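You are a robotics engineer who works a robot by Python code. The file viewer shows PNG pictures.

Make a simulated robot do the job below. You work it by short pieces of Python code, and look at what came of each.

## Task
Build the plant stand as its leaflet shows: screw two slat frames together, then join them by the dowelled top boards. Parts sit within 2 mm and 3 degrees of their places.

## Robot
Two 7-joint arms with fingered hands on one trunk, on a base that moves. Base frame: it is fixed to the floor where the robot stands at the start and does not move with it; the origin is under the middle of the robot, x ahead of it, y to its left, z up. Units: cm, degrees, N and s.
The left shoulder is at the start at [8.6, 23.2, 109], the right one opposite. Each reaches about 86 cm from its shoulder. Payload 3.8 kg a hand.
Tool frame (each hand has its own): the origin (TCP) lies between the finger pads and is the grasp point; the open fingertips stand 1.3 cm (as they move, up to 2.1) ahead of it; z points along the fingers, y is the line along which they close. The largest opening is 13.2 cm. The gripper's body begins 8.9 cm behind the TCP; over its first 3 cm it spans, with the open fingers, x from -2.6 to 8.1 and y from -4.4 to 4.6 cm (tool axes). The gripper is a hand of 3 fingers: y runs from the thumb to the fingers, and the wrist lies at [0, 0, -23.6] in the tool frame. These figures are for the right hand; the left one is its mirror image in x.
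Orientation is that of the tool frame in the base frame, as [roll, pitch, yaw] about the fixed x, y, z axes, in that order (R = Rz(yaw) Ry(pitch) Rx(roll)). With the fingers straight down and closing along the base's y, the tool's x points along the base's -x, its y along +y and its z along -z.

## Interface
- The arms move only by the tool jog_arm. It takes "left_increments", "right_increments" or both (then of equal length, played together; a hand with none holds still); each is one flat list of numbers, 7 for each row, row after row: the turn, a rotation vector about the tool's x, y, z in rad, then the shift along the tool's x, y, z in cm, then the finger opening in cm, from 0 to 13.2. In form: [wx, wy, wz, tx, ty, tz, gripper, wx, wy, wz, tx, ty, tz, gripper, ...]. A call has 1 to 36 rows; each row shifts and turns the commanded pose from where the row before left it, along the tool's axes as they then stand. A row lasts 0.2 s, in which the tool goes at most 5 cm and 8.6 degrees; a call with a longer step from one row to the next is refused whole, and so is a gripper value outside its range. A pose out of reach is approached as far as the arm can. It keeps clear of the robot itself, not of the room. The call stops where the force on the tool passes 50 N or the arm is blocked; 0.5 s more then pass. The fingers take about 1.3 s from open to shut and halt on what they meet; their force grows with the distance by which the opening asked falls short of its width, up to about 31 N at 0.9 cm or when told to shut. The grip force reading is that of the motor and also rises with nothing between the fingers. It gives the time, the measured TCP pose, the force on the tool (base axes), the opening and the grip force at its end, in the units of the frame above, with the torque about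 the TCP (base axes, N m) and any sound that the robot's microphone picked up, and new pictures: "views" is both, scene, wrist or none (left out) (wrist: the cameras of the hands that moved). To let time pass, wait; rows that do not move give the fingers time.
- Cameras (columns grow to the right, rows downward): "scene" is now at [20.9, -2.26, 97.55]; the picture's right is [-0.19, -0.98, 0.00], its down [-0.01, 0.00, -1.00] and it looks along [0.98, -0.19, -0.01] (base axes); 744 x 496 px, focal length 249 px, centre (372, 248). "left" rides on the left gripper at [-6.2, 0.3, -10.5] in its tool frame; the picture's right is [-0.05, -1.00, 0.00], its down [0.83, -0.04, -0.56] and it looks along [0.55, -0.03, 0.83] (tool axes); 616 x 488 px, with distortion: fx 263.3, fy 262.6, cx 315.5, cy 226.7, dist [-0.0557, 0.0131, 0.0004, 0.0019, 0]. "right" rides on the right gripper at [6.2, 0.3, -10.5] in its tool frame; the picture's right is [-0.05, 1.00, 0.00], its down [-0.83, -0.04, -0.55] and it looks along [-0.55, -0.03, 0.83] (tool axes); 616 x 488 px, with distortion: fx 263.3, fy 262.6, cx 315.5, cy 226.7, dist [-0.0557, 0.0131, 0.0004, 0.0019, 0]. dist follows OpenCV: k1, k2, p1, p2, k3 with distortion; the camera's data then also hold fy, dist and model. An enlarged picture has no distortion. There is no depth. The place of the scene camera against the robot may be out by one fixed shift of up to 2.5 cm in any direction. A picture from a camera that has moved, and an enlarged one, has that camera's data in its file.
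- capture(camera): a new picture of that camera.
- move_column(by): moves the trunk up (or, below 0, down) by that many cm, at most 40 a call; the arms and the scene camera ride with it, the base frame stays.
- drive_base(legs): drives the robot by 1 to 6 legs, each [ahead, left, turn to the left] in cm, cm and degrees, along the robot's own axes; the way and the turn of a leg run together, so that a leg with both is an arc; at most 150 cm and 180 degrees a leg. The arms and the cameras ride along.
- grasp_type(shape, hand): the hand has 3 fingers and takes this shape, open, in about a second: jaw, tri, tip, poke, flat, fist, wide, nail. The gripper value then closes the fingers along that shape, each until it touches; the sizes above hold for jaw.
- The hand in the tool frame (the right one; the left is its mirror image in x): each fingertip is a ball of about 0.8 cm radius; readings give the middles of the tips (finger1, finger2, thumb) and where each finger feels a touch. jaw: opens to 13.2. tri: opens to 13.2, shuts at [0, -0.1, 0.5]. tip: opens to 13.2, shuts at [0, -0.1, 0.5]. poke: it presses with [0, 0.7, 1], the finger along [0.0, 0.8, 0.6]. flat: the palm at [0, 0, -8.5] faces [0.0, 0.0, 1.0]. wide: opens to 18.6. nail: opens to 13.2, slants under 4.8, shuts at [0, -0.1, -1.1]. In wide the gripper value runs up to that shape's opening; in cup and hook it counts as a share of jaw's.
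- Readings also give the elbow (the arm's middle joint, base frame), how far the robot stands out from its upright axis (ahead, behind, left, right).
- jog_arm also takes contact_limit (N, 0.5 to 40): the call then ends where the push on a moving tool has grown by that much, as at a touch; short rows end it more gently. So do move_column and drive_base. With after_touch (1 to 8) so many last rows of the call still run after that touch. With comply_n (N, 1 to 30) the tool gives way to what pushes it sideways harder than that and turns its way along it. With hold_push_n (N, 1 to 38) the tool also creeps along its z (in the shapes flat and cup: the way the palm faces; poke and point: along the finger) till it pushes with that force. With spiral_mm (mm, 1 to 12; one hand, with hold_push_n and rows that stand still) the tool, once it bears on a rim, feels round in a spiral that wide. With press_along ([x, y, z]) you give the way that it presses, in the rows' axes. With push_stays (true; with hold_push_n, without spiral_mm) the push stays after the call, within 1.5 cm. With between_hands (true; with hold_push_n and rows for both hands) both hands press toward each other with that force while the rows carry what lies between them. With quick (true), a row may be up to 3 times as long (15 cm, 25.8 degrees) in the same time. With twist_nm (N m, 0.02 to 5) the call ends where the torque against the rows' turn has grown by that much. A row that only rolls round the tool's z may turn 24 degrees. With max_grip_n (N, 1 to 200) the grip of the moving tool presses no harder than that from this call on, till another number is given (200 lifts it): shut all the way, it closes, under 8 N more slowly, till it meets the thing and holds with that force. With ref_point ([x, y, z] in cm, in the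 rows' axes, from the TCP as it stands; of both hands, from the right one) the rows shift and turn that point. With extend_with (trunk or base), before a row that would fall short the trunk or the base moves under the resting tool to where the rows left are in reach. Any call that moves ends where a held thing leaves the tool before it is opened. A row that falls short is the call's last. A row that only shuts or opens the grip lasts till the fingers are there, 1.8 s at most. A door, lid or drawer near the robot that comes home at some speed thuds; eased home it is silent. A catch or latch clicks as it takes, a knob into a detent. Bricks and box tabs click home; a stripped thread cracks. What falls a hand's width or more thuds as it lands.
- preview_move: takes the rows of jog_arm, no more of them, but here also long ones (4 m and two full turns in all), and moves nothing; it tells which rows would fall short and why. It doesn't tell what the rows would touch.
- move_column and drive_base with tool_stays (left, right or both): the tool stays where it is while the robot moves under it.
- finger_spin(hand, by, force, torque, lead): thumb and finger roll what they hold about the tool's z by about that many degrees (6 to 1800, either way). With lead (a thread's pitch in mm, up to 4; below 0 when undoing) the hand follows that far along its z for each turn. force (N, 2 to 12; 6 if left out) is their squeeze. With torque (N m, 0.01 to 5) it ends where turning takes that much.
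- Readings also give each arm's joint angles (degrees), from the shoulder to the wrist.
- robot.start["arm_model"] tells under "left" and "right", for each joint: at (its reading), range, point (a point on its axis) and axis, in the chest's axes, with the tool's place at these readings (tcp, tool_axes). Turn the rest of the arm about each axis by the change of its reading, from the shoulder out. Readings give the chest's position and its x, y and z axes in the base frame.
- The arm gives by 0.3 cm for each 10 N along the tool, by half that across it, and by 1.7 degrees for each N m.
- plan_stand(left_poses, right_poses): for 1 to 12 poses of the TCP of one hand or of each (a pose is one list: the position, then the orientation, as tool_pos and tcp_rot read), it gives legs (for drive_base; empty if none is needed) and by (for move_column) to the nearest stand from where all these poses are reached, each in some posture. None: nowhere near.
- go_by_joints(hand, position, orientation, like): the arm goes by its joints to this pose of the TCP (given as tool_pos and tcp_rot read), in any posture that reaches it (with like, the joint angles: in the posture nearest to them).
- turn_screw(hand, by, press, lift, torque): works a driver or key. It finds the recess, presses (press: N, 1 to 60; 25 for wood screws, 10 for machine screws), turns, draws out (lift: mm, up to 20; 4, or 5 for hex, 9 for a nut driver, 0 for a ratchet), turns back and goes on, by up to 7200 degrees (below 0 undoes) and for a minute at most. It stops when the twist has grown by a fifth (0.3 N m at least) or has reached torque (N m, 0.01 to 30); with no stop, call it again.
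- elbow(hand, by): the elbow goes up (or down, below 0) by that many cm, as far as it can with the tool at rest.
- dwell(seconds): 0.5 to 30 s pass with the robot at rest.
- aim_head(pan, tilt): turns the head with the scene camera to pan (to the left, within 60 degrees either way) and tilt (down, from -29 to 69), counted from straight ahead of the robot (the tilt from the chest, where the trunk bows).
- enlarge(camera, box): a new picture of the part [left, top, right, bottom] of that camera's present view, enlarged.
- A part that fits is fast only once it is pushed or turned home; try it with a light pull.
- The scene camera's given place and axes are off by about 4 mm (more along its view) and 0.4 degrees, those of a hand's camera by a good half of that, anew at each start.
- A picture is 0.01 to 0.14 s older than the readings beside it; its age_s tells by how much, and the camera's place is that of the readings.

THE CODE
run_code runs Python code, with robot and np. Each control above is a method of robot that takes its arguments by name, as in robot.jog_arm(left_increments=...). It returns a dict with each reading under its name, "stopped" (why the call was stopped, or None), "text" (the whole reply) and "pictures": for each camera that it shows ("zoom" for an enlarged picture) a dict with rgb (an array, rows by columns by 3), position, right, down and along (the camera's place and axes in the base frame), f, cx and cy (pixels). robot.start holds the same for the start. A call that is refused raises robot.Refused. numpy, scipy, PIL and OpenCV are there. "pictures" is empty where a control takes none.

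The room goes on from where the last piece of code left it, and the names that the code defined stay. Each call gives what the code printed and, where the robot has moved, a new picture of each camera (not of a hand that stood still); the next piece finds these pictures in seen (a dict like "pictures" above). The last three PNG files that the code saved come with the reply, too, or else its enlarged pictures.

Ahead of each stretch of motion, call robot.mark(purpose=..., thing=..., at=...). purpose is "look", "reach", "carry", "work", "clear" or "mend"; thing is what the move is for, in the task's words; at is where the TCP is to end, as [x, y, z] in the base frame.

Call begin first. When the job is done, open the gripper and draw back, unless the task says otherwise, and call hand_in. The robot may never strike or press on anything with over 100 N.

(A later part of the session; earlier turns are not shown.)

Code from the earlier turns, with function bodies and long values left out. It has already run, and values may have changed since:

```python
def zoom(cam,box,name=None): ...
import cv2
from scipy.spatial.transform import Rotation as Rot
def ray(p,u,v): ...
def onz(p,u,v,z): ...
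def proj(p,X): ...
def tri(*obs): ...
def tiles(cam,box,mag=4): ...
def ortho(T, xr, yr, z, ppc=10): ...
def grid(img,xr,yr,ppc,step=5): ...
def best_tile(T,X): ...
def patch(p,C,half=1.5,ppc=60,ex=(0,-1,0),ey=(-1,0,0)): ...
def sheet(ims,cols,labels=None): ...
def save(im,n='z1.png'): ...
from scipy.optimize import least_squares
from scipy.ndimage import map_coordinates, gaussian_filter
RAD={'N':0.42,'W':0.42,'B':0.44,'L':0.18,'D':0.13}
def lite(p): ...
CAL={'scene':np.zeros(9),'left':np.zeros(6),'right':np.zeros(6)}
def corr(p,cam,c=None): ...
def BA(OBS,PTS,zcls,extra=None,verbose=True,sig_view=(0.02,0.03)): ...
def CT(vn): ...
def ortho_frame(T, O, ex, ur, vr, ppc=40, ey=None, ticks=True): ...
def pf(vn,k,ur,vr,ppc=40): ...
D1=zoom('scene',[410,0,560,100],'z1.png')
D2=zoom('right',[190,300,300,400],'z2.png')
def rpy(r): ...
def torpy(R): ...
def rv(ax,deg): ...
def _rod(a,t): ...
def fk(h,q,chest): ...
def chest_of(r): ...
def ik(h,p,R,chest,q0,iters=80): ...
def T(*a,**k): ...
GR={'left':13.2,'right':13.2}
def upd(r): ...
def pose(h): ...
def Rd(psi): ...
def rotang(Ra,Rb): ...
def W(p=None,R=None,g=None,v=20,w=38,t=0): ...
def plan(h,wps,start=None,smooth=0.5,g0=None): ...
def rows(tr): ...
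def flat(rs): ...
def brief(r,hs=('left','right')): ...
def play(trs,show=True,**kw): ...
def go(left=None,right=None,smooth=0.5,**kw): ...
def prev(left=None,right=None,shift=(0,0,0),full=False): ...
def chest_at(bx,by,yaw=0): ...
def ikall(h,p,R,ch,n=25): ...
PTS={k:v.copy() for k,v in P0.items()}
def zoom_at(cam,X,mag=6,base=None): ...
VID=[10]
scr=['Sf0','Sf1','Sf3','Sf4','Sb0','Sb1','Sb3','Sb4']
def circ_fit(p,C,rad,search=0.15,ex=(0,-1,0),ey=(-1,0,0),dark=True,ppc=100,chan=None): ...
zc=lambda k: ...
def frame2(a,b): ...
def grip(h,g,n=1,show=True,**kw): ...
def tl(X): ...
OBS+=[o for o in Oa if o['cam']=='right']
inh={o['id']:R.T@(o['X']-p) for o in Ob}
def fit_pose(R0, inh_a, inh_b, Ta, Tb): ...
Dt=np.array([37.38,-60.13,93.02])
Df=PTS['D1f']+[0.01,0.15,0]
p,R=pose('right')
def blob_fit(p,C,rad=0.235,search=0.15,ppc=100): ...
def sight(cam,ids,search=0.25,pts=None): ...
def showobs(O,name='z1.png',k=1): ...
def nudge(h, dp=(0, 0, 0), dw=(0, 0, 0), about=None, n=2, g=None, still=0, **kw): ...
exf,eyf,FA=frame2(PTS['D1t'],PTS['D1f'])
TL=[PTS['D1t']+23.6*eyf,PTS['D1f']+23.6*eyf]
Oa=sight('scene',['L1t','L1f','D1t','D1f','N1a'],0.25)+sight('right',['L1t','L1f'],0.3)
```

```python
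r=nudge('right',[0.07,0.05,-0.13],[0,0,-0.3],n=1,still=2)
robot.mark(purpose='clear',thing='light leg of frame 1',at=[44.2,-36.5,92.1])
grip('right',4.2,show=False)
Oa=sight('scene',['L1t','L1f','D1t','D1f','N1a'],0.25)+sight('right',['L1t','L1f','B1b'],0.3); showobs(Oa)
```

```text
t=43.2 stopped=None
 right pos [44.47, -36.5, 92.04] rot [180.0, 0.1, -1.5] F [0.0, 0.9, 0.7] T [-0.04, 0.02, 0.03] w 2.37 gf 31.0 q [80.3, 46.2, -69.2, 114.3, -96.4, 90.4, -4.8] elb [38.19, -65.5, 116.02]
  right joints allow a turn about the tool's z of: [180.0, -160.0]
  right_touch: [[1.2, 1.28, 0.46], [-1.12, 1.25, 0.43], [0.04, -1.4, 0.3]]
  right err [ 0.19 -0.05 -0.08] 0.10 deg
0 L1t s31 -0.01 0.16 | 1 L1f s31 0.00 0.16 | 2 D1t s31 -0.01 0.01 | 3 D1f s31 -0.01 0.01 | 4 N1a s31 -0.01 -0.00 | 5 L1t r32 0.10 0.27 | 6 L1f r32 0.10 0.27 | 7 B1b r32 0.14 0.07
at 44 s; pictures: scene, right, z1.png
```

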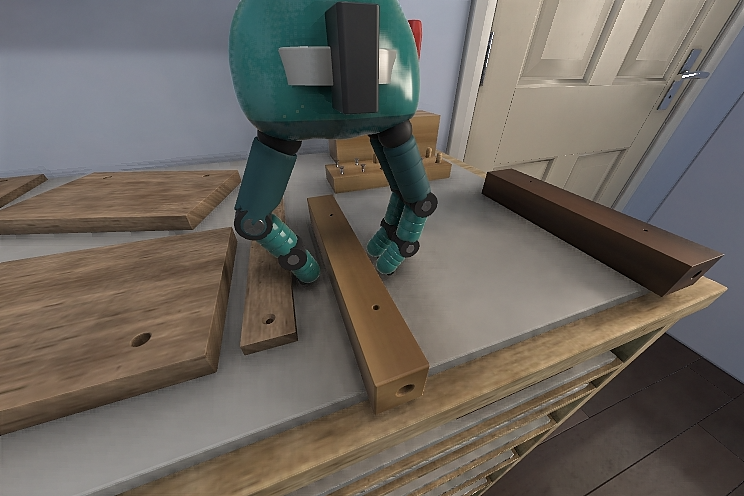

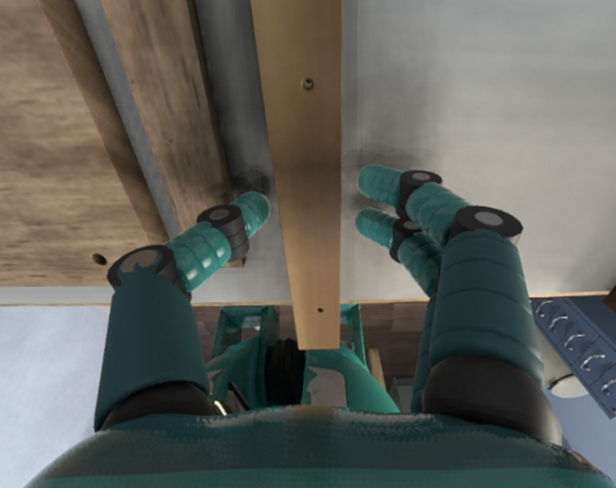

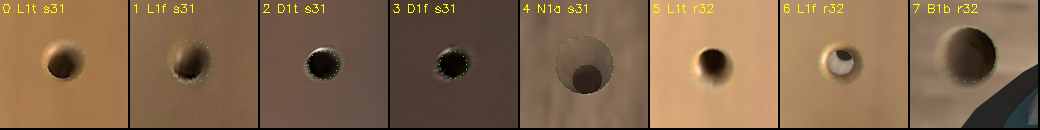

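```python
robot.mark(purpose='mend',thing='light leg of frame 1',at=[44.3,-36.65,92.1])
grip('right',0,show=False)
r=nudge('right',[0,-0.15,0.02],n=1,still=2,show=False)
grip('right',4.2,show=False)
Oa=sight('scene',['L1t','L1f','D1t','D1f','N1a'],0.25)+sight('right',['L1t','L1f','B1b'],0.3); showobs(Oa)
```

```text
0 L1t s33 -0.04 0.08 | 1 L1f s33 -0.01 0.06 | 2 D1t s33 -0.00 0.01 | 3 D1f s33 0.00 0.01 | 4 N1a s33 -0.00 -0.00 | 5 L1t r34 0.02 0.28 | 6 L1f r34 0.10 0.24 | 7 B1b r34 0.13 0.23
at 48 s; pictures: scene, z1.png
```

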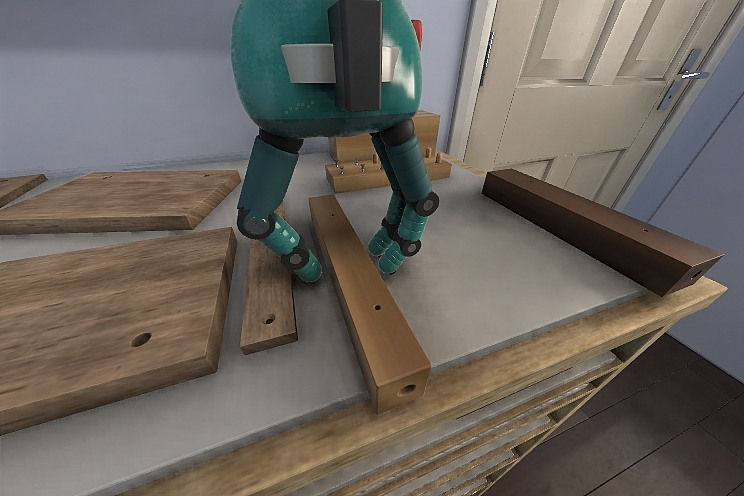

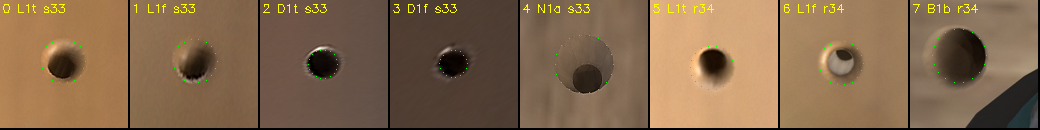

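```python
PTS['L1t']+=[-0.04,0.07,0];PTS['L1f']+=[-0.01,0.05,0]
for k in ('DAa','DAb','LAa','LAb'): PTS['old'+k]=PTS[k]
p,R=pose('right')
robot.mark(purpose='reach',thing='electric driver',at=[74.7,-48.7,106.3])
r=go(right=[W(p+[0,0,5],v=12),W([49,-45,104],Rd(268),w=41),W([57,-48.5,108],Rd(177.5),g=6.0,w=41)])
r=upd(robot.drive_base(legs=[[7.2,0,0]])); brief(r); print(r['robot x, y, heading'])
```

```text
t=53.8 stopped=None
 right pos [56.85, -48.57, 107.8] rot [-180.0, -0.1, 177.7] F [-0.3, -0.7, -0.9] T [-0.02, -0.02, 0.01] w 5.96 gf 0.0 q [95.9, 58.5, -67.1, 86.3, -80.2, 99.6, 141.9] elb [35.51, -69.03, 126.13]
  right joints allow a turn about the tool's z of: [30.0, -310.0]
  right err [-0.15 -0.07 -0.2 ] 0.22 deg
t=55.4 stopped=None
 left pos [51.03, 12.18, 105.86] rot [-179.8, 0.3, 177.3] F [-0.1, -0.1, 0.3] T [-0.03, -0.01, 0.01] w 9.89 gf 0.0 q [88.2, 100.2, -72.5, 111.9, -72.9, 89.5, -60.5] elb [24.54, 25.77, 128.82]
 right pos [64.09, -48.58, 107.91] rot [180.0, 0.0, 177.8] F [-0.1, -0.1, -0.3] T [0.0, 0.01, 0.05] w 5.96 gf 0.0 q [96.0, 58.6, -67.1, 86.4, -80.2, 99.6, 141.8] elb [43.2, -69.16, 126.24]
[13.81, -28.17, -0.2]
at 55 s; pictures: scene, right, left
```

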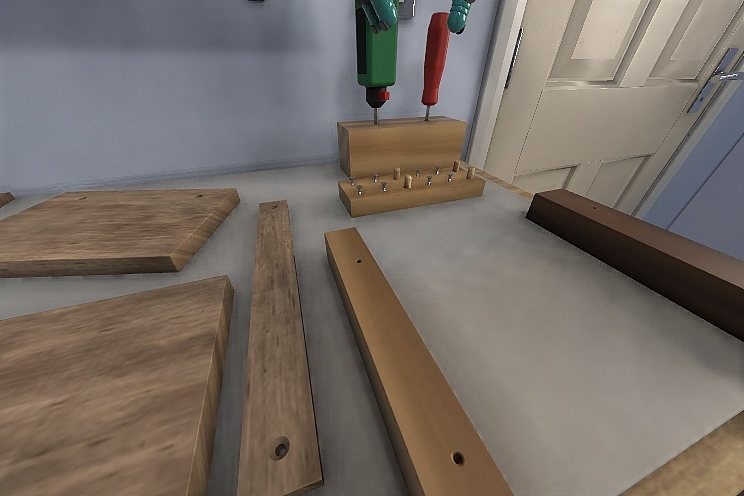

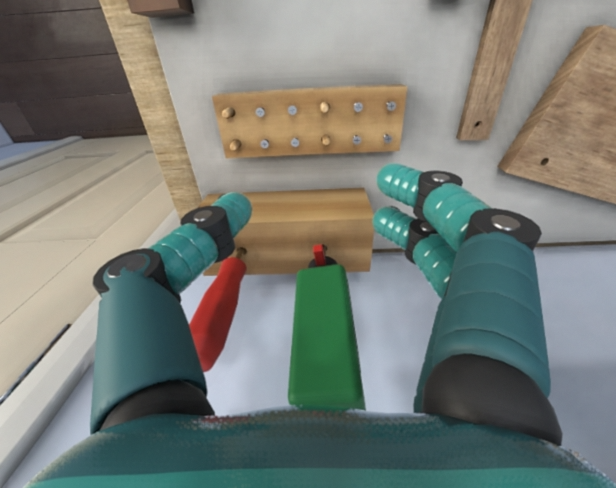

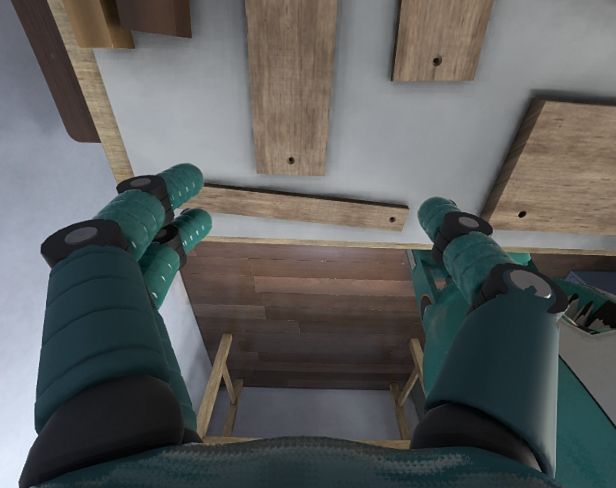

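```python
import inspect
def BA(OBS,PTS,zcls,extra=None,verbose=True):
    ids=sorted({o['id'] for o in OBS}); views=sorted({o['view'] for o in OBS}); nz=4
    x0=np.concatenate([CAL['scene'],CAL['left'],CAL['right'],[90.93,91.8,93.02,93.02],np.concatenate([PTS[i] for i in ids]),np.zeros(6*len(views))])
    N=len(OBS); Rs=np.array([np.stack([o['p']['right'],o['p']['down'],o['p']['along']],1) for o in OBS]); pos=np.array([o['p']['position'] for o in OBS])
    ds=np.array([R.T@ray(o['p'],*o['uv'])[1] for R,o in zip(Rs,OBS)])
    ci=np.array([['scene','left','right'].index(o['cam']) for o in OBS]); vi=np.array([views.index(o['view']) for o in OBS]); pi=np.array([ids.index(o['id']) for o in OBS])
    so=np.array([o.get('s',1) for o in OBS]); b1=21+nz; b2=b1+3*len(ids)
    sv=np.array([[.02]*3+[.03]*3 if v[0]=='s' else [.07]*3+[.1]*3 for v in views]).ravel()
    zi=[(i,zcls(k)) for i,k in enumerate(ids) if zcls(k) is not None]; zi=np.array(zi)
    def err(x):
        C=np.stack([x[:6],x[9:15],x[15:21]])[ci]+x[b2:].reshape(-1,6)[vi]; P=x[b1:b2].reshape(-1,3)[pi]
        oo=pos+np.einsum('nij,nj->ni',Rs,C[:,:3])+(ci==0)[:,None]*x[6:9]
        dd=np.einsum('nij,nj->ni',Rs,Rot.from_rotvec(np.radians(C[:,3:])).apply(ds)); dd/=np.linalg.norm(dd,axis=1)[:,None]
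        v=P-oo; return v-(v*dd).sum(1)[:,None]*dd,np.linalg.norm(v,axis=1)
    def res(x):
        e,L=err(x); P=x[b1:b2].reshape(-1,3)
        r=[(e/(so*(0.008+0.0004*L))[:,None]).ravel(),x[:9]/np.array([.25,.25,.4,.25,.25,.25,1.5,1.5,1.5]),x[9:21]/np.tile([.14,.14,.22,.14,.14,.14],2),(P[zi[:,0],2]-x[21+zi[:,1]])/0.01,(x[21:b2]-x0[21:b2])/10,x[b2:]/sv]
        if extra: r.append(extra(dict(zip(ids,P)),x[21:b1]))
        return np.concatenate(r)
    s=least_squares(res,x0,loss='soft_l1',f_scale=2.5); x=s.x
    sd=np.sqrt(np.diag(np.linalg.inv(s.jac.T@s.jac))); cal={'scene':x[:9],'left':x[9:15],'right':x[15:21]}
    if verbose:
        for k,a in (('scene',0),('left',9),('right',15)): print(k,cal[k],'sd',sd[a:a+len(cal[k])])
        print('Z',x[21:b1],sd[21]); e,_=err(x); print('res',[(o['id'],o['view'],round(float(np.linalg.norm(a)),2)) for o,a in zip(OBS,e) if np.linalg.norm(a)>0.06])
    return cal,x[21:b1],dict(zip(ids,x[b1:b2].reshape(-1,3))),dict(zip(views,x[b2:].reshape(-1,6)))
for o in OBS:
    if o['id'][0]=='L': o['s']=2.5
OBS=[o for o in OBS if not(o['view']=='r15' and o['id']=='Sf1')]
OBS+=Oa
Ob=sight('right',scr+['N1b','B2b'],0.25)+sight('scene',['N1a','N1b','L1t','L1f','D1f','B2b'],0.25)+sight('left',['W2a','W1a','N2a','B1a'],0.3); showobs(Ob)
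OBS+=Ob
cal,Z,P,Wv=BA(OBS,PTS,zc); CAL.update(cal); PTS.update(P)
for k in ['L1t','L1f','D1t','D1f','W2a','W2b','N1a','N1b']+scr: print(k,P[k],end=' | ')
print(np.linalg.norm(P['L1t']-P['D1t']),np.linalg.norm(P['L1f']-P['D1f']),np.linalg.norm(P['W2a']-P['W2b']))
print({k:v.round(2).tolist() for k,v in Wv.items() if k[0]!='s'})
zr=corr(zoom('right',[220,230,440,410]),'right'); zs=corr(zoom('scene',[320,0,470,130]),'scene')
e=np.array([np.cos(np.radians(-2.5)),np.sin(np.radians(-2.5)),0]); f=np.cross([0,0,1],e); H0=np.array([74.73,-48.67,97])
save(np.hstack([ortho_frame([z],H0-e*2.0,f*-1,(-4,4),(-1,17),35,ey=(0,0,1)) for z in (zr,zs,corr(D2,'right'),corr(D1,'scene'))]),'z2.png')
```

```text
0 Sf0 r35 0.10 -0.06 | 1 Sf1 r35 0.19 -0.17 | 2 Sf3 r35 0.07 -0.09 | 3 Sf4 r35 0.09 -0.09 | 4 Sb0 r35 0.11 -0.08 | 5 Sb1 r35 0.09 -0.08 | 6 Sb3 r35 0.06 -0.09 | 7 Sb4 r35 0.06 -0.10 | 8 N1b r35 0.11 -0.02 | 9 B2b r35 0.11 -0.00 | 10 N1a s36 -0.02 -0.01 | 11 N1b s36 0.03 -0.01 | 12 L1t s36 -0.04 -0.01 | 13 L1f s36 -0.01 -0.00 | 14 D1f s36 0.00 -0.04 | 15 B2b s36 0.02 0.00 | 16 W2a l37 0.06 0.06 | 17 W1a l37 -0.01 0.04 | 18 N2a l37 0.03 0.10 | 19 B1a l37 0.05 0.16
scene [-0.1  -0.53  0.81 -0.02  0.   -0.05  1.18 -0.22 -0.39] sd [0.25 0.09 0.06 0.04 0.05 0.03 0.1  0.24 0.17]
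left [-0.   -0.12  0.2  -0.08 -0.11 -0.01] sd [0.07 0.1  0.14 0.1  0.08 0.07]
right [ 0.14  0.11 -0.25  0.05 -0.17 -0.11] sd [0.04 0.09 0.12 0.08 0.06 0.06]
Z [90.92 91.77 93.01 93.01] 0.14798269351393356
res [('Sf1', 'r12', 0.07)]
L1t [ 38.26 -36.35  93.01] | L1f [ 49.71 -36.79  93.01] | D1t [ 37.44 -60.    93.01] | D1f [ 48.87 -60.43  93.01] | W2a [48.32 14.57 90.92] | W2b [71.85 13.38 90.92] | N1a [ 41.64 -30.31  90.92] | N1b [ 65.17 -31.81  90.92] | Sf0 [ 62.33 -41.37  93.03] | Sf1 [ 62.16 -44.33  92.94] | Sf3 [ 61.9  -50.37  93.03] | Sf4 [ 61.78 -53.35  93.02] | Sb0 [ 65.33 -41.52  93.02] | Sb1 [ 65.18 -44.52  93.03] | Sb3 [ 64.89 -50.51  93.03] | Sb4 [ 64.75 -53.51  93.03] | 23.6716576528842 23.65614625427354 23.55212124505492
{'l13': [-0.03, -0.0, -0.0, -0.06, -0.08, 0.07], 'l2': [0.02, -0.04, 0.03, 0.04, -0.05, -0.04], 'l37': [0.01, 0.01, -0.01, -0.03, 0.07, -0.04], 'r12': [-0.05, 0.03, 0.01, -0.02, -0.06, -0.01], 'r15': [-0.11, -0.03, -0.09, -0.01, -0.03, -0.04], 'r16': [0.08, 0.0, 0.02, 0.0, 0.02, 0.02], 'r2': [0.01, 0.05, -0.03, 0.0, -0.01, 0.04], 'r23': [0.0, 0.06, 0.03, -0.01, -0.0, 0.0], 'r34': [0.05, -0.03, 0.01, 0.02, 0.04, -0.02], 'r35': [0.04, -0.06, 0.02, 0.04, -0.03, -0.04]}
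at 55 s; pictures: z1.png, z2.png
```

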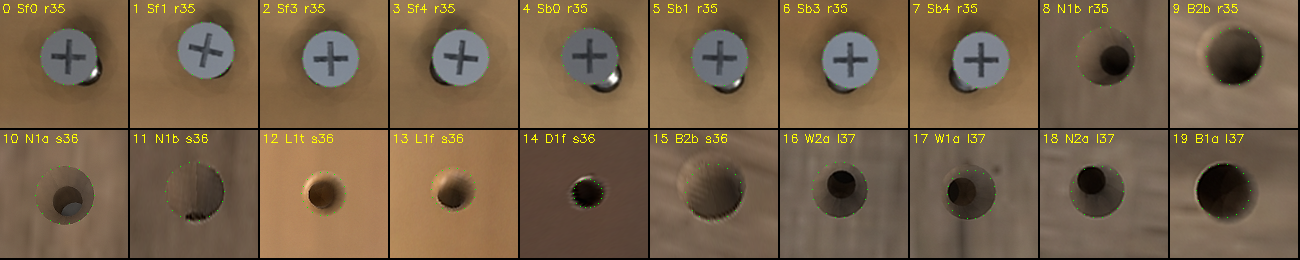

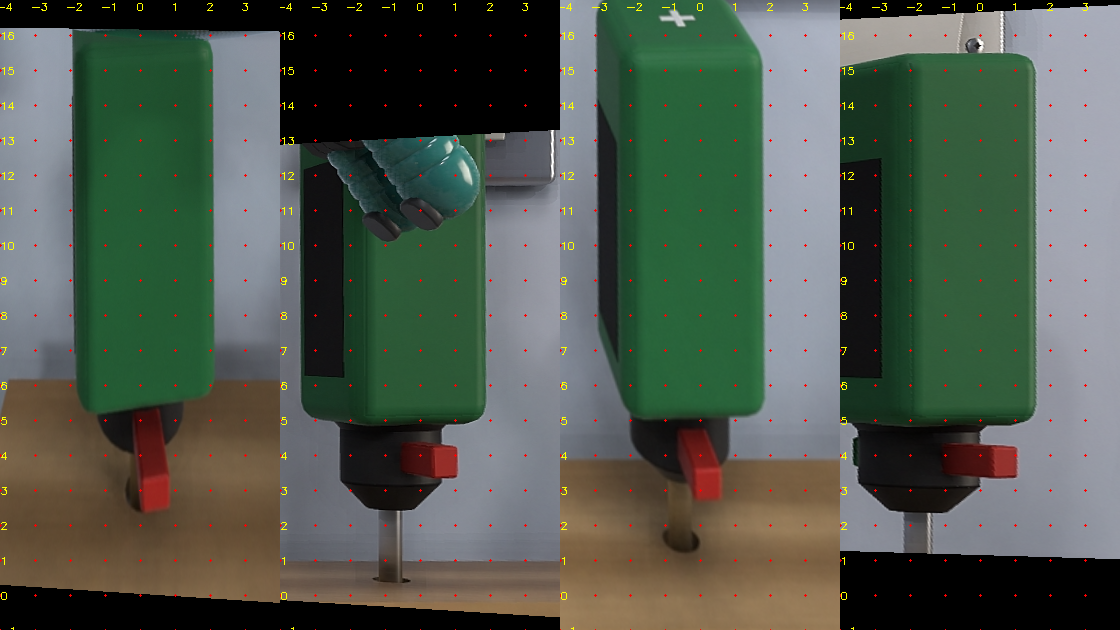

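```python
exw,eyw,angW=frame2(PTS['W2a'],PTS['W2b']); cW=(PTS['W2a']+PTS['W2b'])/2
RW=Rd(180+angW)@rv([1,0,0],-1.2)   # thumb a little lower
print('tip heights',(RW@np.array([0,4.3,0.5]))[2],(RW@np.array([0,-4.3,0.3]))[2])
robot.mark(purpose='reach',thing='electric driver and wide slat',at=[74.8,-48.7,106.3])
r=go(right=[W([69,-48.9,107],Rd(183.5),v=10),W([74.8,-48.7,106.3],v=6)],left=[W([cW[0],cW[1],97],RW,g=9.0,v=12),W([cW[0],cW[1],92.6],v=7)])
print(r['left_fingertips'],r['right_fingertips'])
```

```text
tip heights -0.4098379362389874 -0.3899866105408892
t=58.0 stopped=None
 left pos [60.34, 14.1, 92.49] rot [178.9, 0.0, 177.2] F [0.1, 0.3, 0.2] T [0.02, -0.01, 0.0] w 8.81 gf 0.1 q [76.7, 82.4, -77.4, 91.8, -84.2, 77.2, -66.8] elb [32.47, 23.55, 122.58]
 right pos [74.84, -48.57, 106.34] rot [-179.8, -0.2, -176.7] F [-1.2, -0.7, 1.0] T [0.03, -0.01, -0.01] w 5.96 gf 0.1 q [99.7, 40.0, -71.0, 45.9, -86.6, 99.0, 113.7] elb [47.31, -59.31, 125.1]
  left joints allow a turn about the tool's z of: [100.0, -240.0]
  right joints allow a turn about the tool's z of: [60.0, -280.0]
  left err [ 0.25  0.12 -0.11] 0.13 deg
  right err [0.04 0.13 0.04] 0.35 deg
[[-1.21, 5.18, 0.47], [1.19, 5.23, 0.5], [0.0, -5.33, 0.42]] [[1.17, 3.81, 0.51], [-1.17, 3.76, 0.6], [0.01, -3.92, 0.42]]
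at 58 s; pictures: scene, right, left
```

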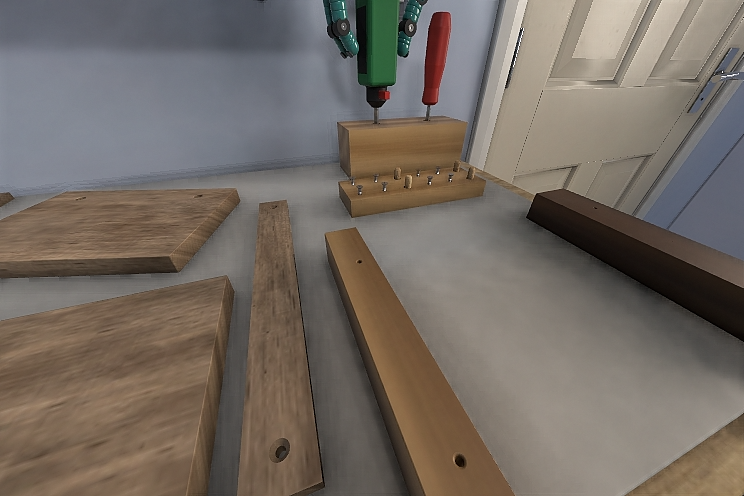

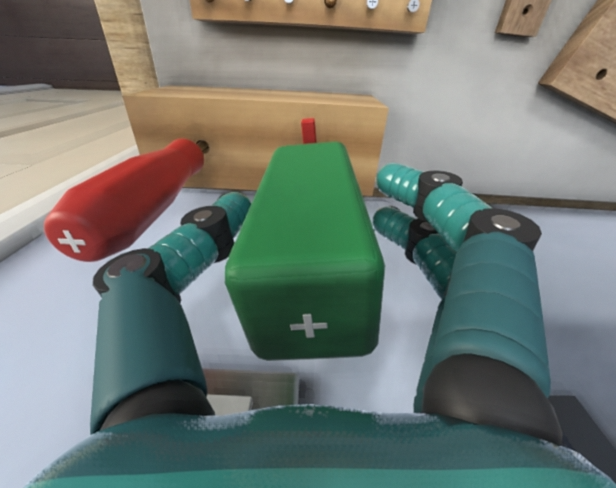

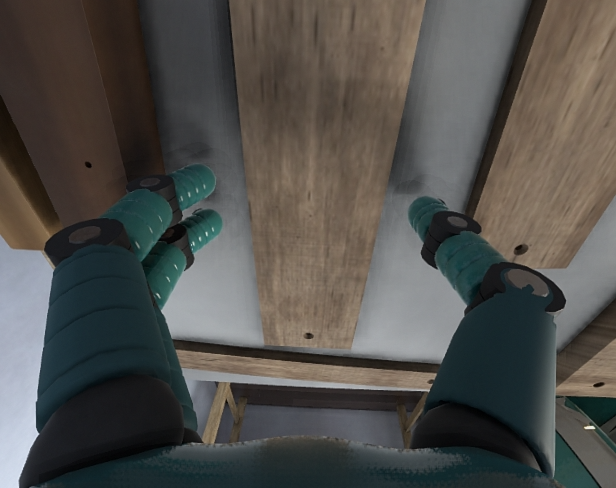

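```python
grip('right',0)
p,R=pose('right')
robot.mark(purpose='carry',thing='electric driver',at=[p[0],p[1],113.3])
r=go(right=[W(p+[0,0,7.0],v=6)])
zoom('scene',[310,0,460,140],'z1.png');
```

```text
t=59.3 stopped=None
 right pos [74.84, -48.6, 106.31] rot [-179.8, -0.2, -176.7] F [0.0, 0.3, -0.9] T [-0.01, 0.0, 0.03] w 3.69 gf 31.1 q [99.7, 40.1, -71.0, 45.9, -86.6, 99.0, 113.7] elb [47.26, -59.22, 125.02]
  right joints allow a turn about the tool's z of: [60.0, -280.0]
  right_touch: [[1.06, 1.98, 0.45], [-1.26, 1.92, 0.53], [0.04, -2.19, 0.39]]
  tips [[1.19, 2.62, 0.45], [-1.21, 2.59, 0.55], [-0.01, -2.93, 0.38]]
t=61.5 stopped=None
 right pos [74.86, -48.58, 113.36] rot [-179.8, -0.2, -176.7] F [-0.2, -0.7, -3.1] T [0.02, 0.0, 0.03] w 3.65 gf 31.1 q [107.4, 36.9, -71.0, 34.9, -86.2, 105.6, 108.3] elb [47.18, -56.49, 128.85]
  right joints allow a turn about the tool's z of: [60.0, -280.0]
  right_touch: [[1.11, 1.94, 0.57], [-1.25, 2.11, 0.53], [0.01, -2.18, 0.39]]
  right err [0.02 0.02 0.05] 0.00 deg
at 62 s; pictures: scene, right, z1.png
```

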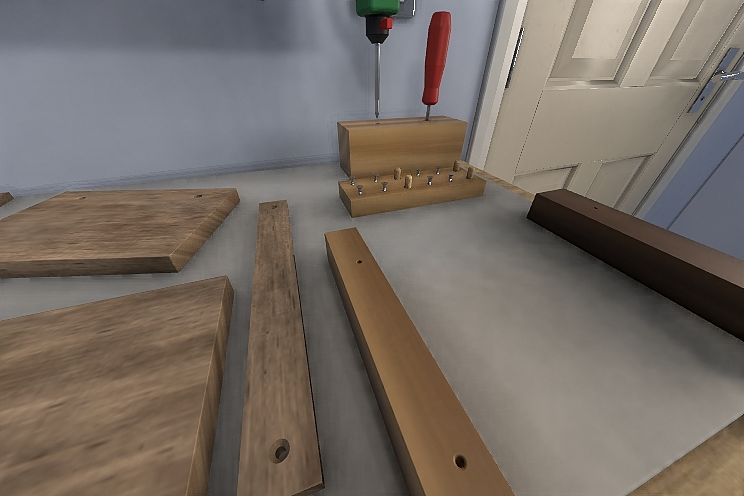

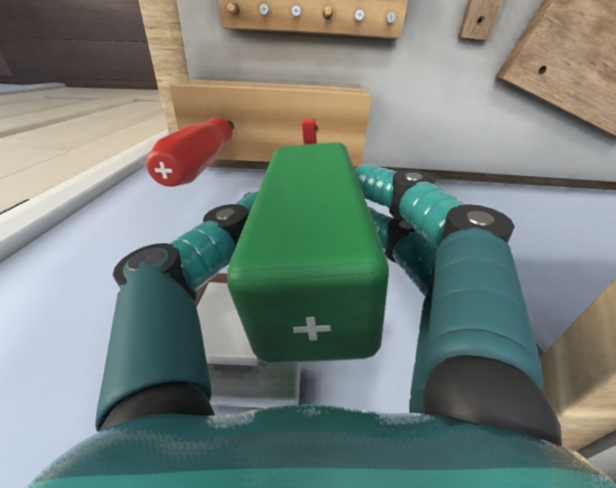

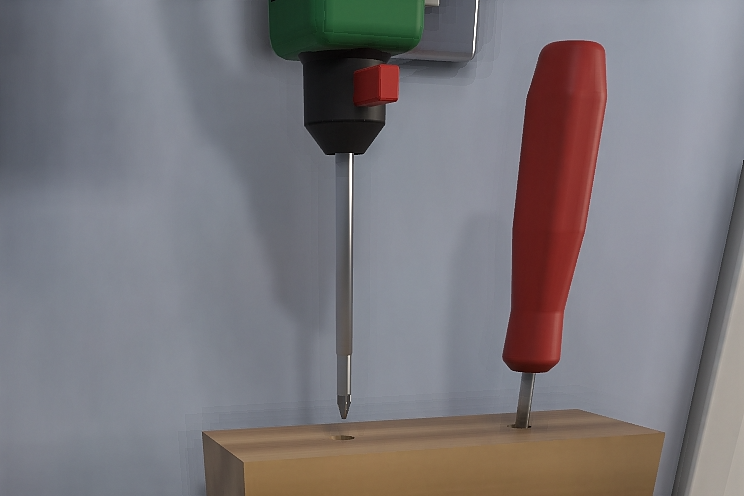

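```python
HOLD=(np.array([74.84,-48.6,106.31]),rpy([-179.8,-0.2,-176.7]))
zt=corr(zoom('scene',[310,0,460,140]),'scene'); p,R=pose('right')
TIPOBS=[(lite(zt),344,420,p,R)]
o,d=ray(zt,344,420); X=o+d*((p-o)[:2]@d[:2])/(d[:2]@d[:2]); print('tip',X,R.T@(X-p),'hole',onz(zt,344,437,97.0))
DRVREF=zoom('right',[200,100,420,380])
pl,Rl=pose('left')
robot.mark(purpose='reach',thing='wide slat of frame 1',at=[cW[0],cW[1],91.2])
tr=[(pl,Rl,7.9)]+[(pl+np.array([-0.2,-0.1,0])*min(1,i/2)+[0,0,-0.3*i],Rl,7.9) for i in range(1,7)]
r=play({'left':tr},contact_limit=3); print(r['left_fingertips'])
```

```text
tip [ 74.8  -48.73  97.7 ] [ 0.02 -0.09 15.66] hole [ 75.1  -48.87  97.  ]
t=63.2 stopped=stopped in row 6 (left hand): the force on the tool changed by as much as was asked; the commanded pose now lies on the row's line, as far along as the tool got
 left pos [59.99, 13.74, 91.47] rot [179.0, 0.0, 177.2] F [0.1, 0.0, -0.2] T [-0.01, 0.02, 0.0] w 7.76 gf 0.1 q [75.5, 82.0, -77.6, 92.3, -84.8, 75.8, -66.2] elb [32.9, 23.7, 122.17]
  left joints allow a turn about the tool's z of: [100.0, -240.0]
  stopped in row 6 (left hand): the force on the tool changed by as much as was asked; the commanded pose now lies on the row's line, as far along as the tool got
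  left_touch: [-, -, [0.07, -5.36, 1.17]]
  right_touch: [[1.11, 2.0, 0.53], [-1.2, 2.06, 0.53], [0.01, -2.09, 0.42]]
  left err [-0.19 -0.23  0.74] 0.10 deg
[[-1.25, 4.76, 0.54], [1.18, 4.75, 0.5], [-0.05, -4.87, 0.41]]
at 63 s; pictures: scene, left, 308_zoom.png, 309_zoom.png
```

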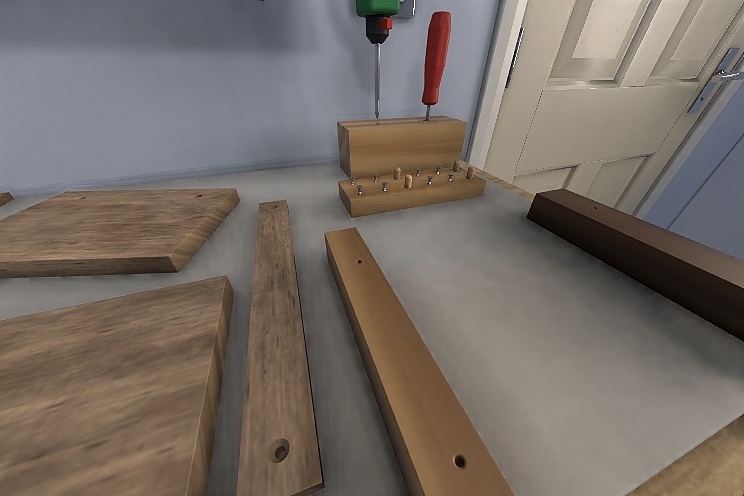

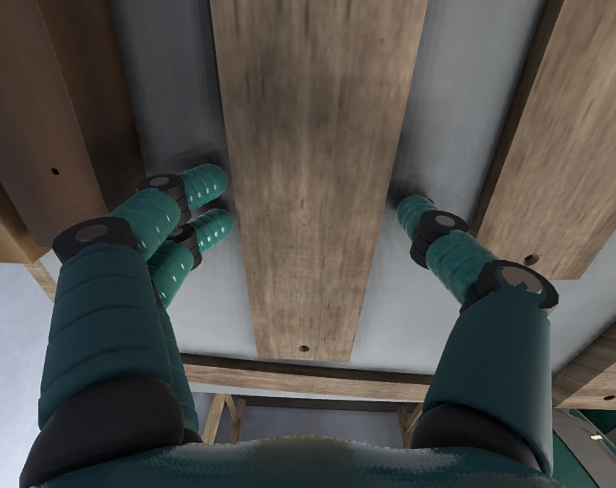

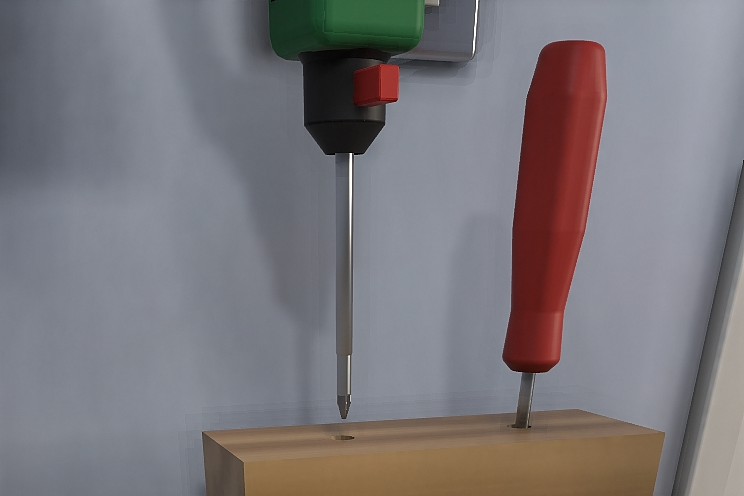

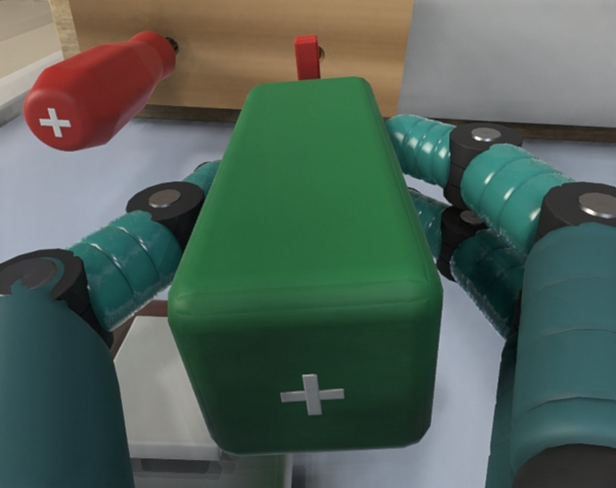

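```python
r=grip('left',0,n=4,hold_push_n=3)
pl,Rl=pose('left')
Ob=sight('left',['W2a'],0.4); showobs(Ob)
robot.mark(purpose='carry',thing='wide slat of frame 1',at=[38,-48.2,94.3])
r=go(left=[W(pl+[0,0,1.5],v=4),W(pl+[-1,0,6],v=10)],right=[W([69,-50,113.7],v=8)])
print(r['left_fingertips'])
```

```text
t=65.2 stopped=None
 left pos [60.02, 13.6, 91.99] rot [178.8, 0.0, 177.2] F [0.8, -0.7, 2.7] T [0.07, 0.09, 0.03] w 5.11 gf 30.5 q [76.0, 82.2, -77.4, 92.6, -84.7, 76.6, -66.0] elb [33.04, 23.46, 122.55]
  left joints allow a turn about the tool's z of: [100.0, -240.0]
  left_touch: [[-1.35, 3.3, 1.34], [1.05, 3.33, 1.32], [-0.04, -3.62, 1.23]]
  right_touch: [[1.1, 2.01, 0.5], [-1.15, 2.05, 0.46], [-0.05, -2.06, 0.44]]
  tips [[-1.25, 3.3, 0.45], [1.28, 3.38, 0.37], [0.02, -3.22, 0.33]]
0 W2a l38 -0.20 -0.41
t=67.2 stopped=stopped in row 7 (left hand): the held thing left the tool; the commanded pose is now the measured one
 left pos [59.39, 13.82, 96.25] rot [178.9, 0.0, 177.2] F [0.4, 0.4, 0.4] T [-0.03, -0.01, 0.02] w 0.87 gf 0.2 q [79.2, 85.6, -75.1, 95.1, -82.4, 81.4, -65.9] elb [31.44, 24.02, 124.31]
 right pos [70.32, -49.76, 113.47] rot [-179.8, -0.3, -176.7] F [0.4, -0.6, -2.9] T [-0.01, 0.01, 0.0] w 3.65 gf 31.1 q [104.7, 50.4, -70.1, 61.1, -80.9, 105.2, 121.5] elb [45.2, -63.89, 128.98]
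  left joints allow a turn about the tool's z of: [100.0, -240.0]
  right joints allow a turn about the tool's z of: [50.0, -290.0]
  stopped in row 7 (left hand): the held thing left the tool; the commanded pose is now the measured one
  right_touch: [[1.12, 1.98, 0.53], [-1.2, 2.04, 0.52], [-0.05, -2.1, 0.39]]
  left err [ 0.37  0.22 -1.74] 0.10 deg
  right err [ 1.32  0.24 -0.23] 0.10 deg
[[-1.15, 1.25, 0.53], [1.17, 1.27, 0.58], [-0.03, -1.29, 0.37]]
at 67 s; pictures: scene, right, left, z1.png
```

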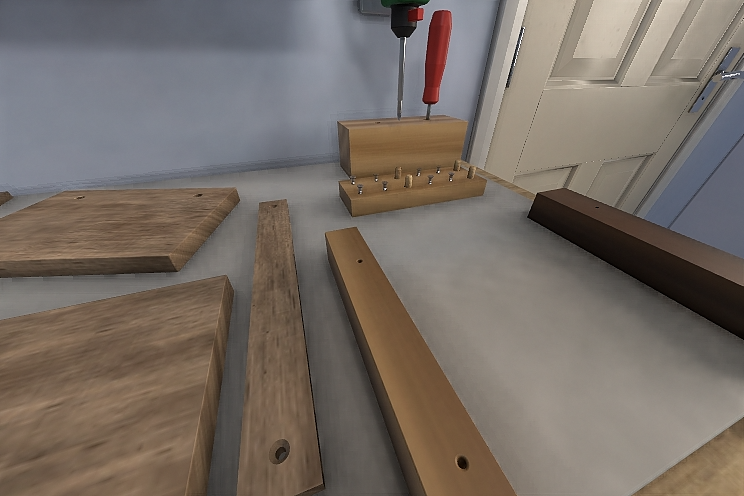

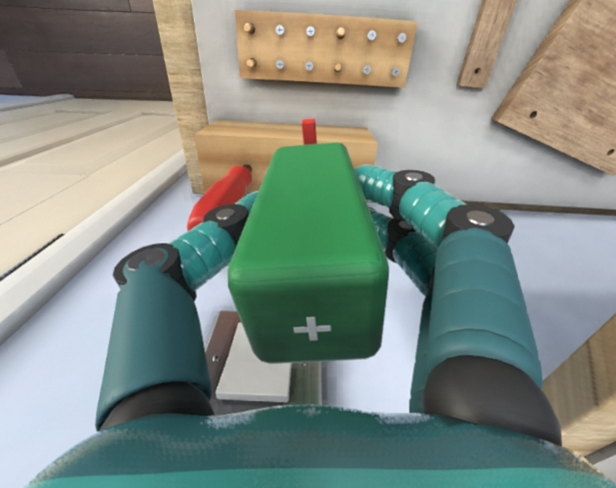

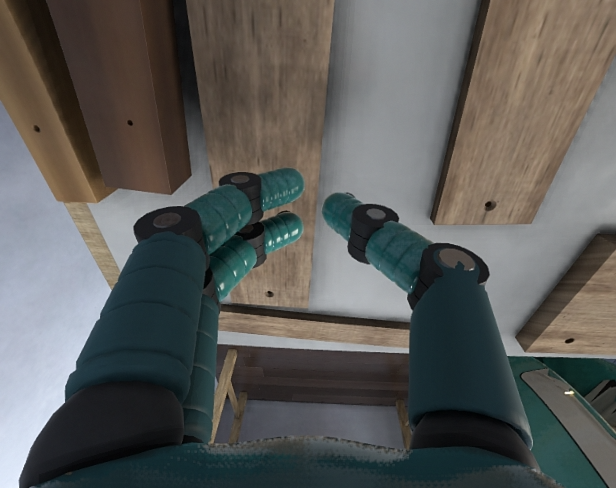

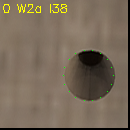

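```python
TL_=[corr(p,'left') for p in tiles('left',[0,0,616,340],3)]
im=ortho(TL_,(40,72),(-4,33),90.92,28); save(grid(im,(40,72),(-4,33),28,2),'z1.png')
Ob=sight('left',['W1a','DBa','LBa','B1a'],0.3); showobs(Ob,'z2.png')
```

```text
0 W1a l39 -0.03 -0.08 | 1 DBa l39 -0.03 0.06 | 2 LBa l39 -0.05 0.11 | 3 B1a l39 -0.09 -0.16
at 67 s; pictures: z1.png, z2.png
```

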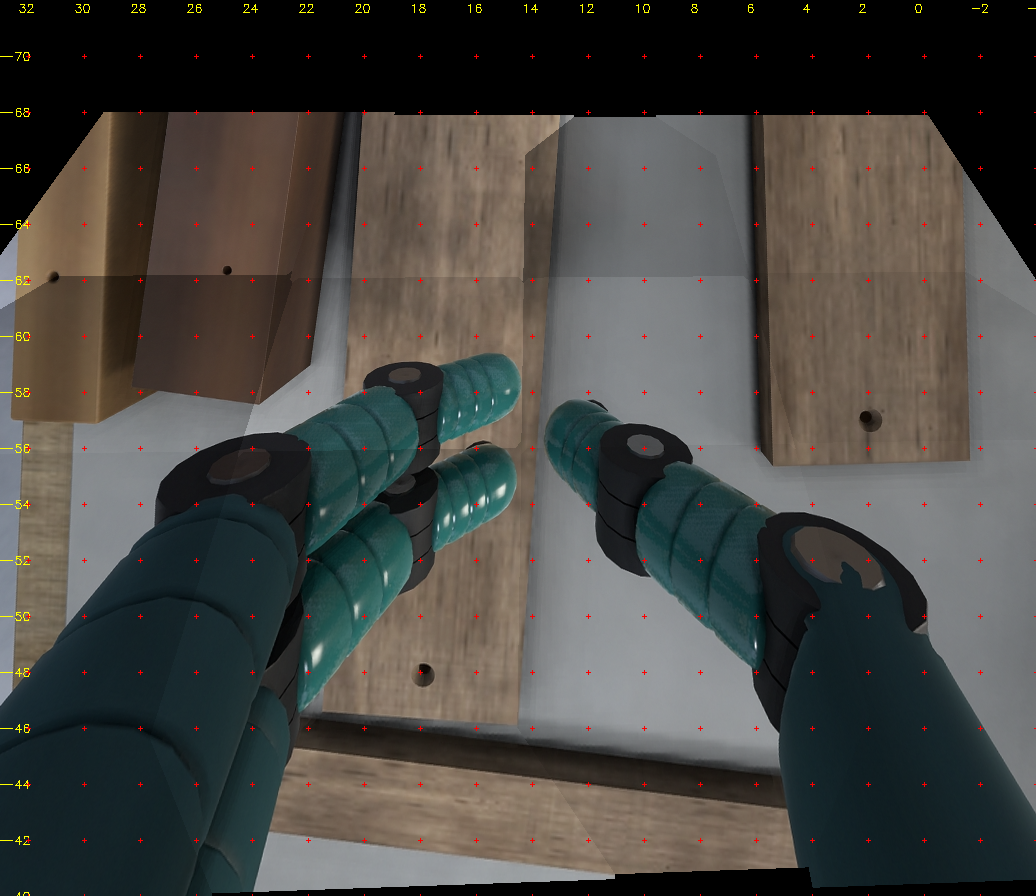

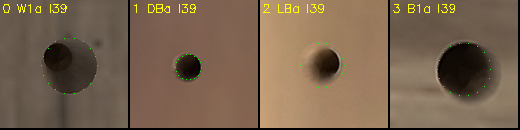

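```python
robot.mark(purpose='mend',thing='wide slat of frame 1',at=[59.7,13.2,92.1])
Rw=Rd(176.5)@rv([1,0,0],-1.2)
r=go(left=[W([59.7,16.6,93.3],Rw,g=2.0,v=7)],show=False)
pl,Rl=pose('left')
r=play({'left':[(pl+[0,0,-0.3*i],Rl,2.0) for i in range(0,7)]},contact_limit=4)
pl,Rl=pose('left')
r=play({'left':plan('left',[W(pl+[-0.2,-3.4,0],v=3.5)])},hold_push_n=6)
```

```text
t=70.8 stopped=stopped in row 6 (left hand): the force on the tool changed by as much as was asked; the commanded pose now lies on the row's line, as far along as the tool got
 left pos [59.59, 16.39, 92.42] rot [179.0, 0.1, 176.7] F [0.1, 0.1, 0.9] T [0.03, -0.03, 0.0] w 2.01 gf 0.0 q [74.4, 84.8, -76.1, 90.8, -83.7, 76.7, -71.0] elb [31.62, 24.41, 122.58]
  left joints allow a turn about the tool's z of: [100.0, -240.0]
  stopped in row 6 (left hand): the force on the tool changed by as much as was asked; the commanded pose now lies on the row's line, as far along as the tool got
  left_touch: [-, -, [0.1, -2.07, 1.38]]
  right_touch: [[1.09, 2.03, 0.45], [-1.18, 2.13, 0.49], [0.0, -2.16, 0.3]]
  left err [-0.03 -0.16  0.96] 0.10 deg
t=73.0 stopped=None
 left pos [59.55, 13.36, 92.32] rot [178.6, 0.1, 176.7] F [-0.1, 2.4, 7.2] T [0.13, 0.05, -0.01] w 2.03 gf 0.1 q [75.1, 83.3, -75.8, 95.2, -85.6, 77.1, -64.7] elb [32.52, 23.88, 122.5]
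  left joints allow a turn about the tool's z of: [100.0, -230.0]
  left_touch: [[-0.88, 1.83, 1.45], [1.53, 1.83, 1.36], -]
  right_touch: [[1.05, 1.97, 0.49], [-1.25, 2.14, 0.56], [0.03, -2.19, 0.4]]
  left err [ 0.16  0.37 -0.1 ] 0.40 deg
at 73 s; pictures: scene, left
```

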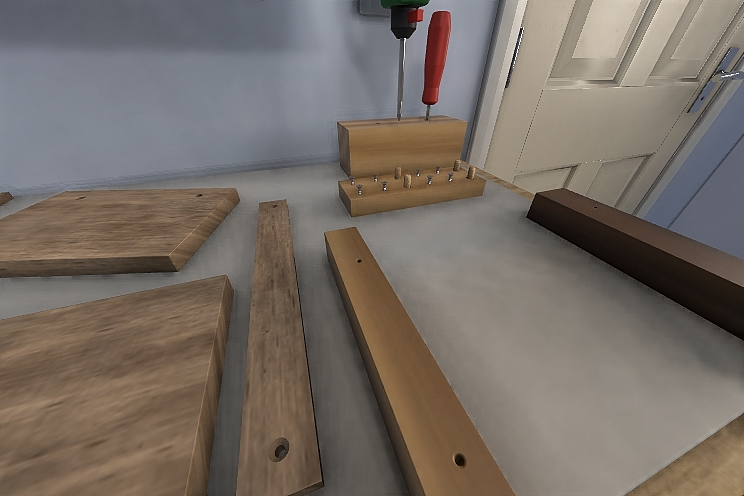

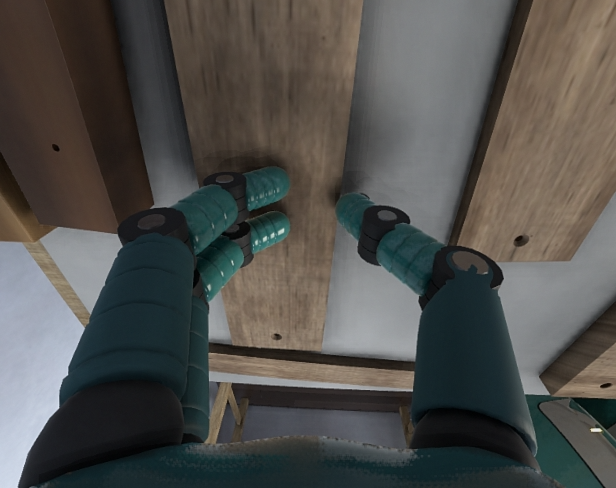

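```python
TL_=[corr(p,'left') for p in tiles('left',[0,0,616,380],3)]
im=ortho(TL_,(42,68),(2,27),90.92,32); save(grid(im,(42,68),(2,27),32,1),'z1.png')
```

```text
at 73 s; pictures: z1.png
```

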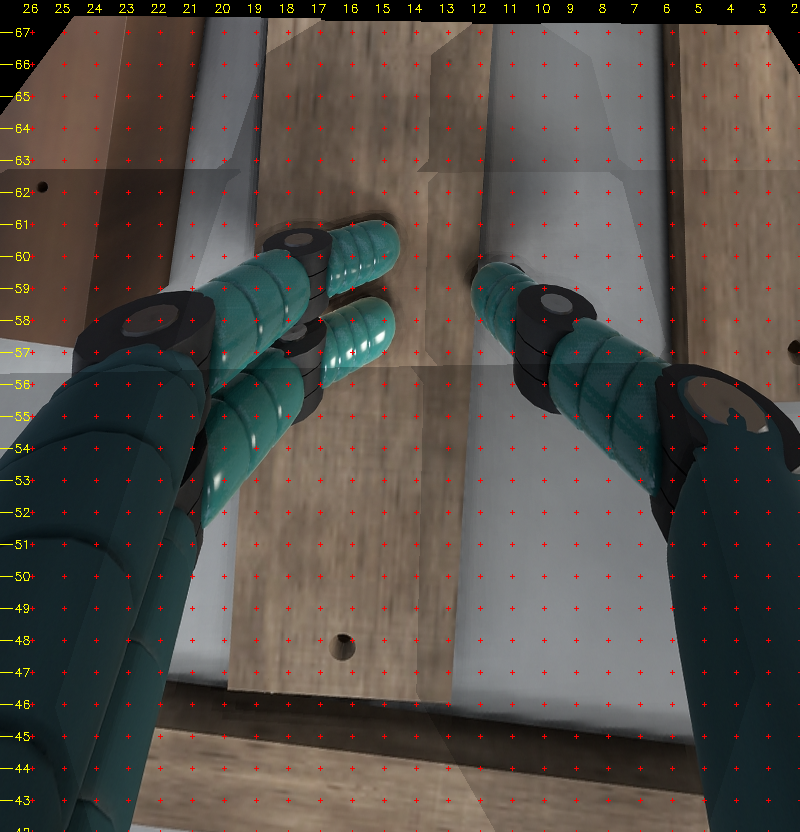

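```python
pl,Rl=pose('left'); Rw=Rd(176.7)@rv([1,0,0],-0.8)
robot.mark(purpose='reach',thing='wide slat of frame 1',at=[58.8,15.65,91.1])
r=go(left=[W(pl+[0,0,1.2],v=5),W([58.78,15.6,94.0],Rw,g=7.7,v=4),W([58.78,15.6,92.7],v=2.5)])
print(r['left_fingertips'])
def edge_profile(q,O,ex,us,v0,half=0.5,ppc=50,along=0.6):
    ex=np.array(ex,float);ey=np.cross([0,0,1],ex);out=[]
    for u in us:
        a=np.linspace(u-along,u+along,15); b=v0+np.arange(-half,half,1/ppc)
        X=(np.array(O)+a[:,None,None]*ex+b[None,:,None]*ey).reshape(-1,3); uv=proj(q,X)
        h,w=q['rgb'].shape[:2]
        if uv.min()<1 or uv[:,0].max()>w-2 or uv[:,1].max()>h-2: out.append((u,np.nan,0)); continue
        f=q['rgb'].astype(float); g=f[...,0]-f[...,2]
        pr=map_coordinates(g,[uv[:,1],uv[:,0]],order=1).reshape(15,-1).mean(0); d=np.abs(np.gradient(gaussian_filter(pr,1.0)))
        i=d[2:-2].argmax()+2; w_=d[max(i-2,0):i+3]; out.append((u,float((b[max(i-2,0):i+3]*w_).sum()/w_.sum()),float(d[i])))
    return np.array(out)
q=corr(robot.capture(camera='left')['pictures']['left'],'left'); p,R=pose('left'); O=p*[1,1,0]+[0,0,90.92]; e=-R[:,0]*[1,1,0]
print(edge_profile(q,O,e,[-9,-6,3,5],3.5).T,edge_profile(q,O,e,[-9,-6,3,5],-3.5).T)
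```

```text
t=75.3 stopped=None
 left pos [58.64, 15.33, 92.43] rot [179.4, 0.1, 176.4] F [0.3, 0.0, -0.4] T [-0.03, -0.01, 0.02] w 7.62 gf 0.0 q [73.6, 85.9, -75.1, 94.4, -83.9, 76.5, -68.8] elb [30.82, 24.6, 122.59]
  left joints allow a turn about the tool's z of: [100.0, -240.0]
  right_touch: [[1.07, 2.02, 0.52], [-1.16, 2.09, 0.53], [-0.04, -2.1, 0.38]]
  left err [-0.14 -0.27 -0.27] 0.37 deg
[[-1.19, 4.59, 0.47], [1.23, 4.64, 0.52], [0.04, -4.79, 0.37]]
[[-9.   -6.    3.    5.  ]
 [ 3.5   3.5   3.52  3.54]
 [ 3.32  3.8   2.96  2.98]] [[-9.   -6.    3.    5.  ]
 [-3.52 -3.52 -3.54 -3.54]
 [ 3.23  3.44  3.25  5.02]]
at 75 s; pictures: scene, left
```

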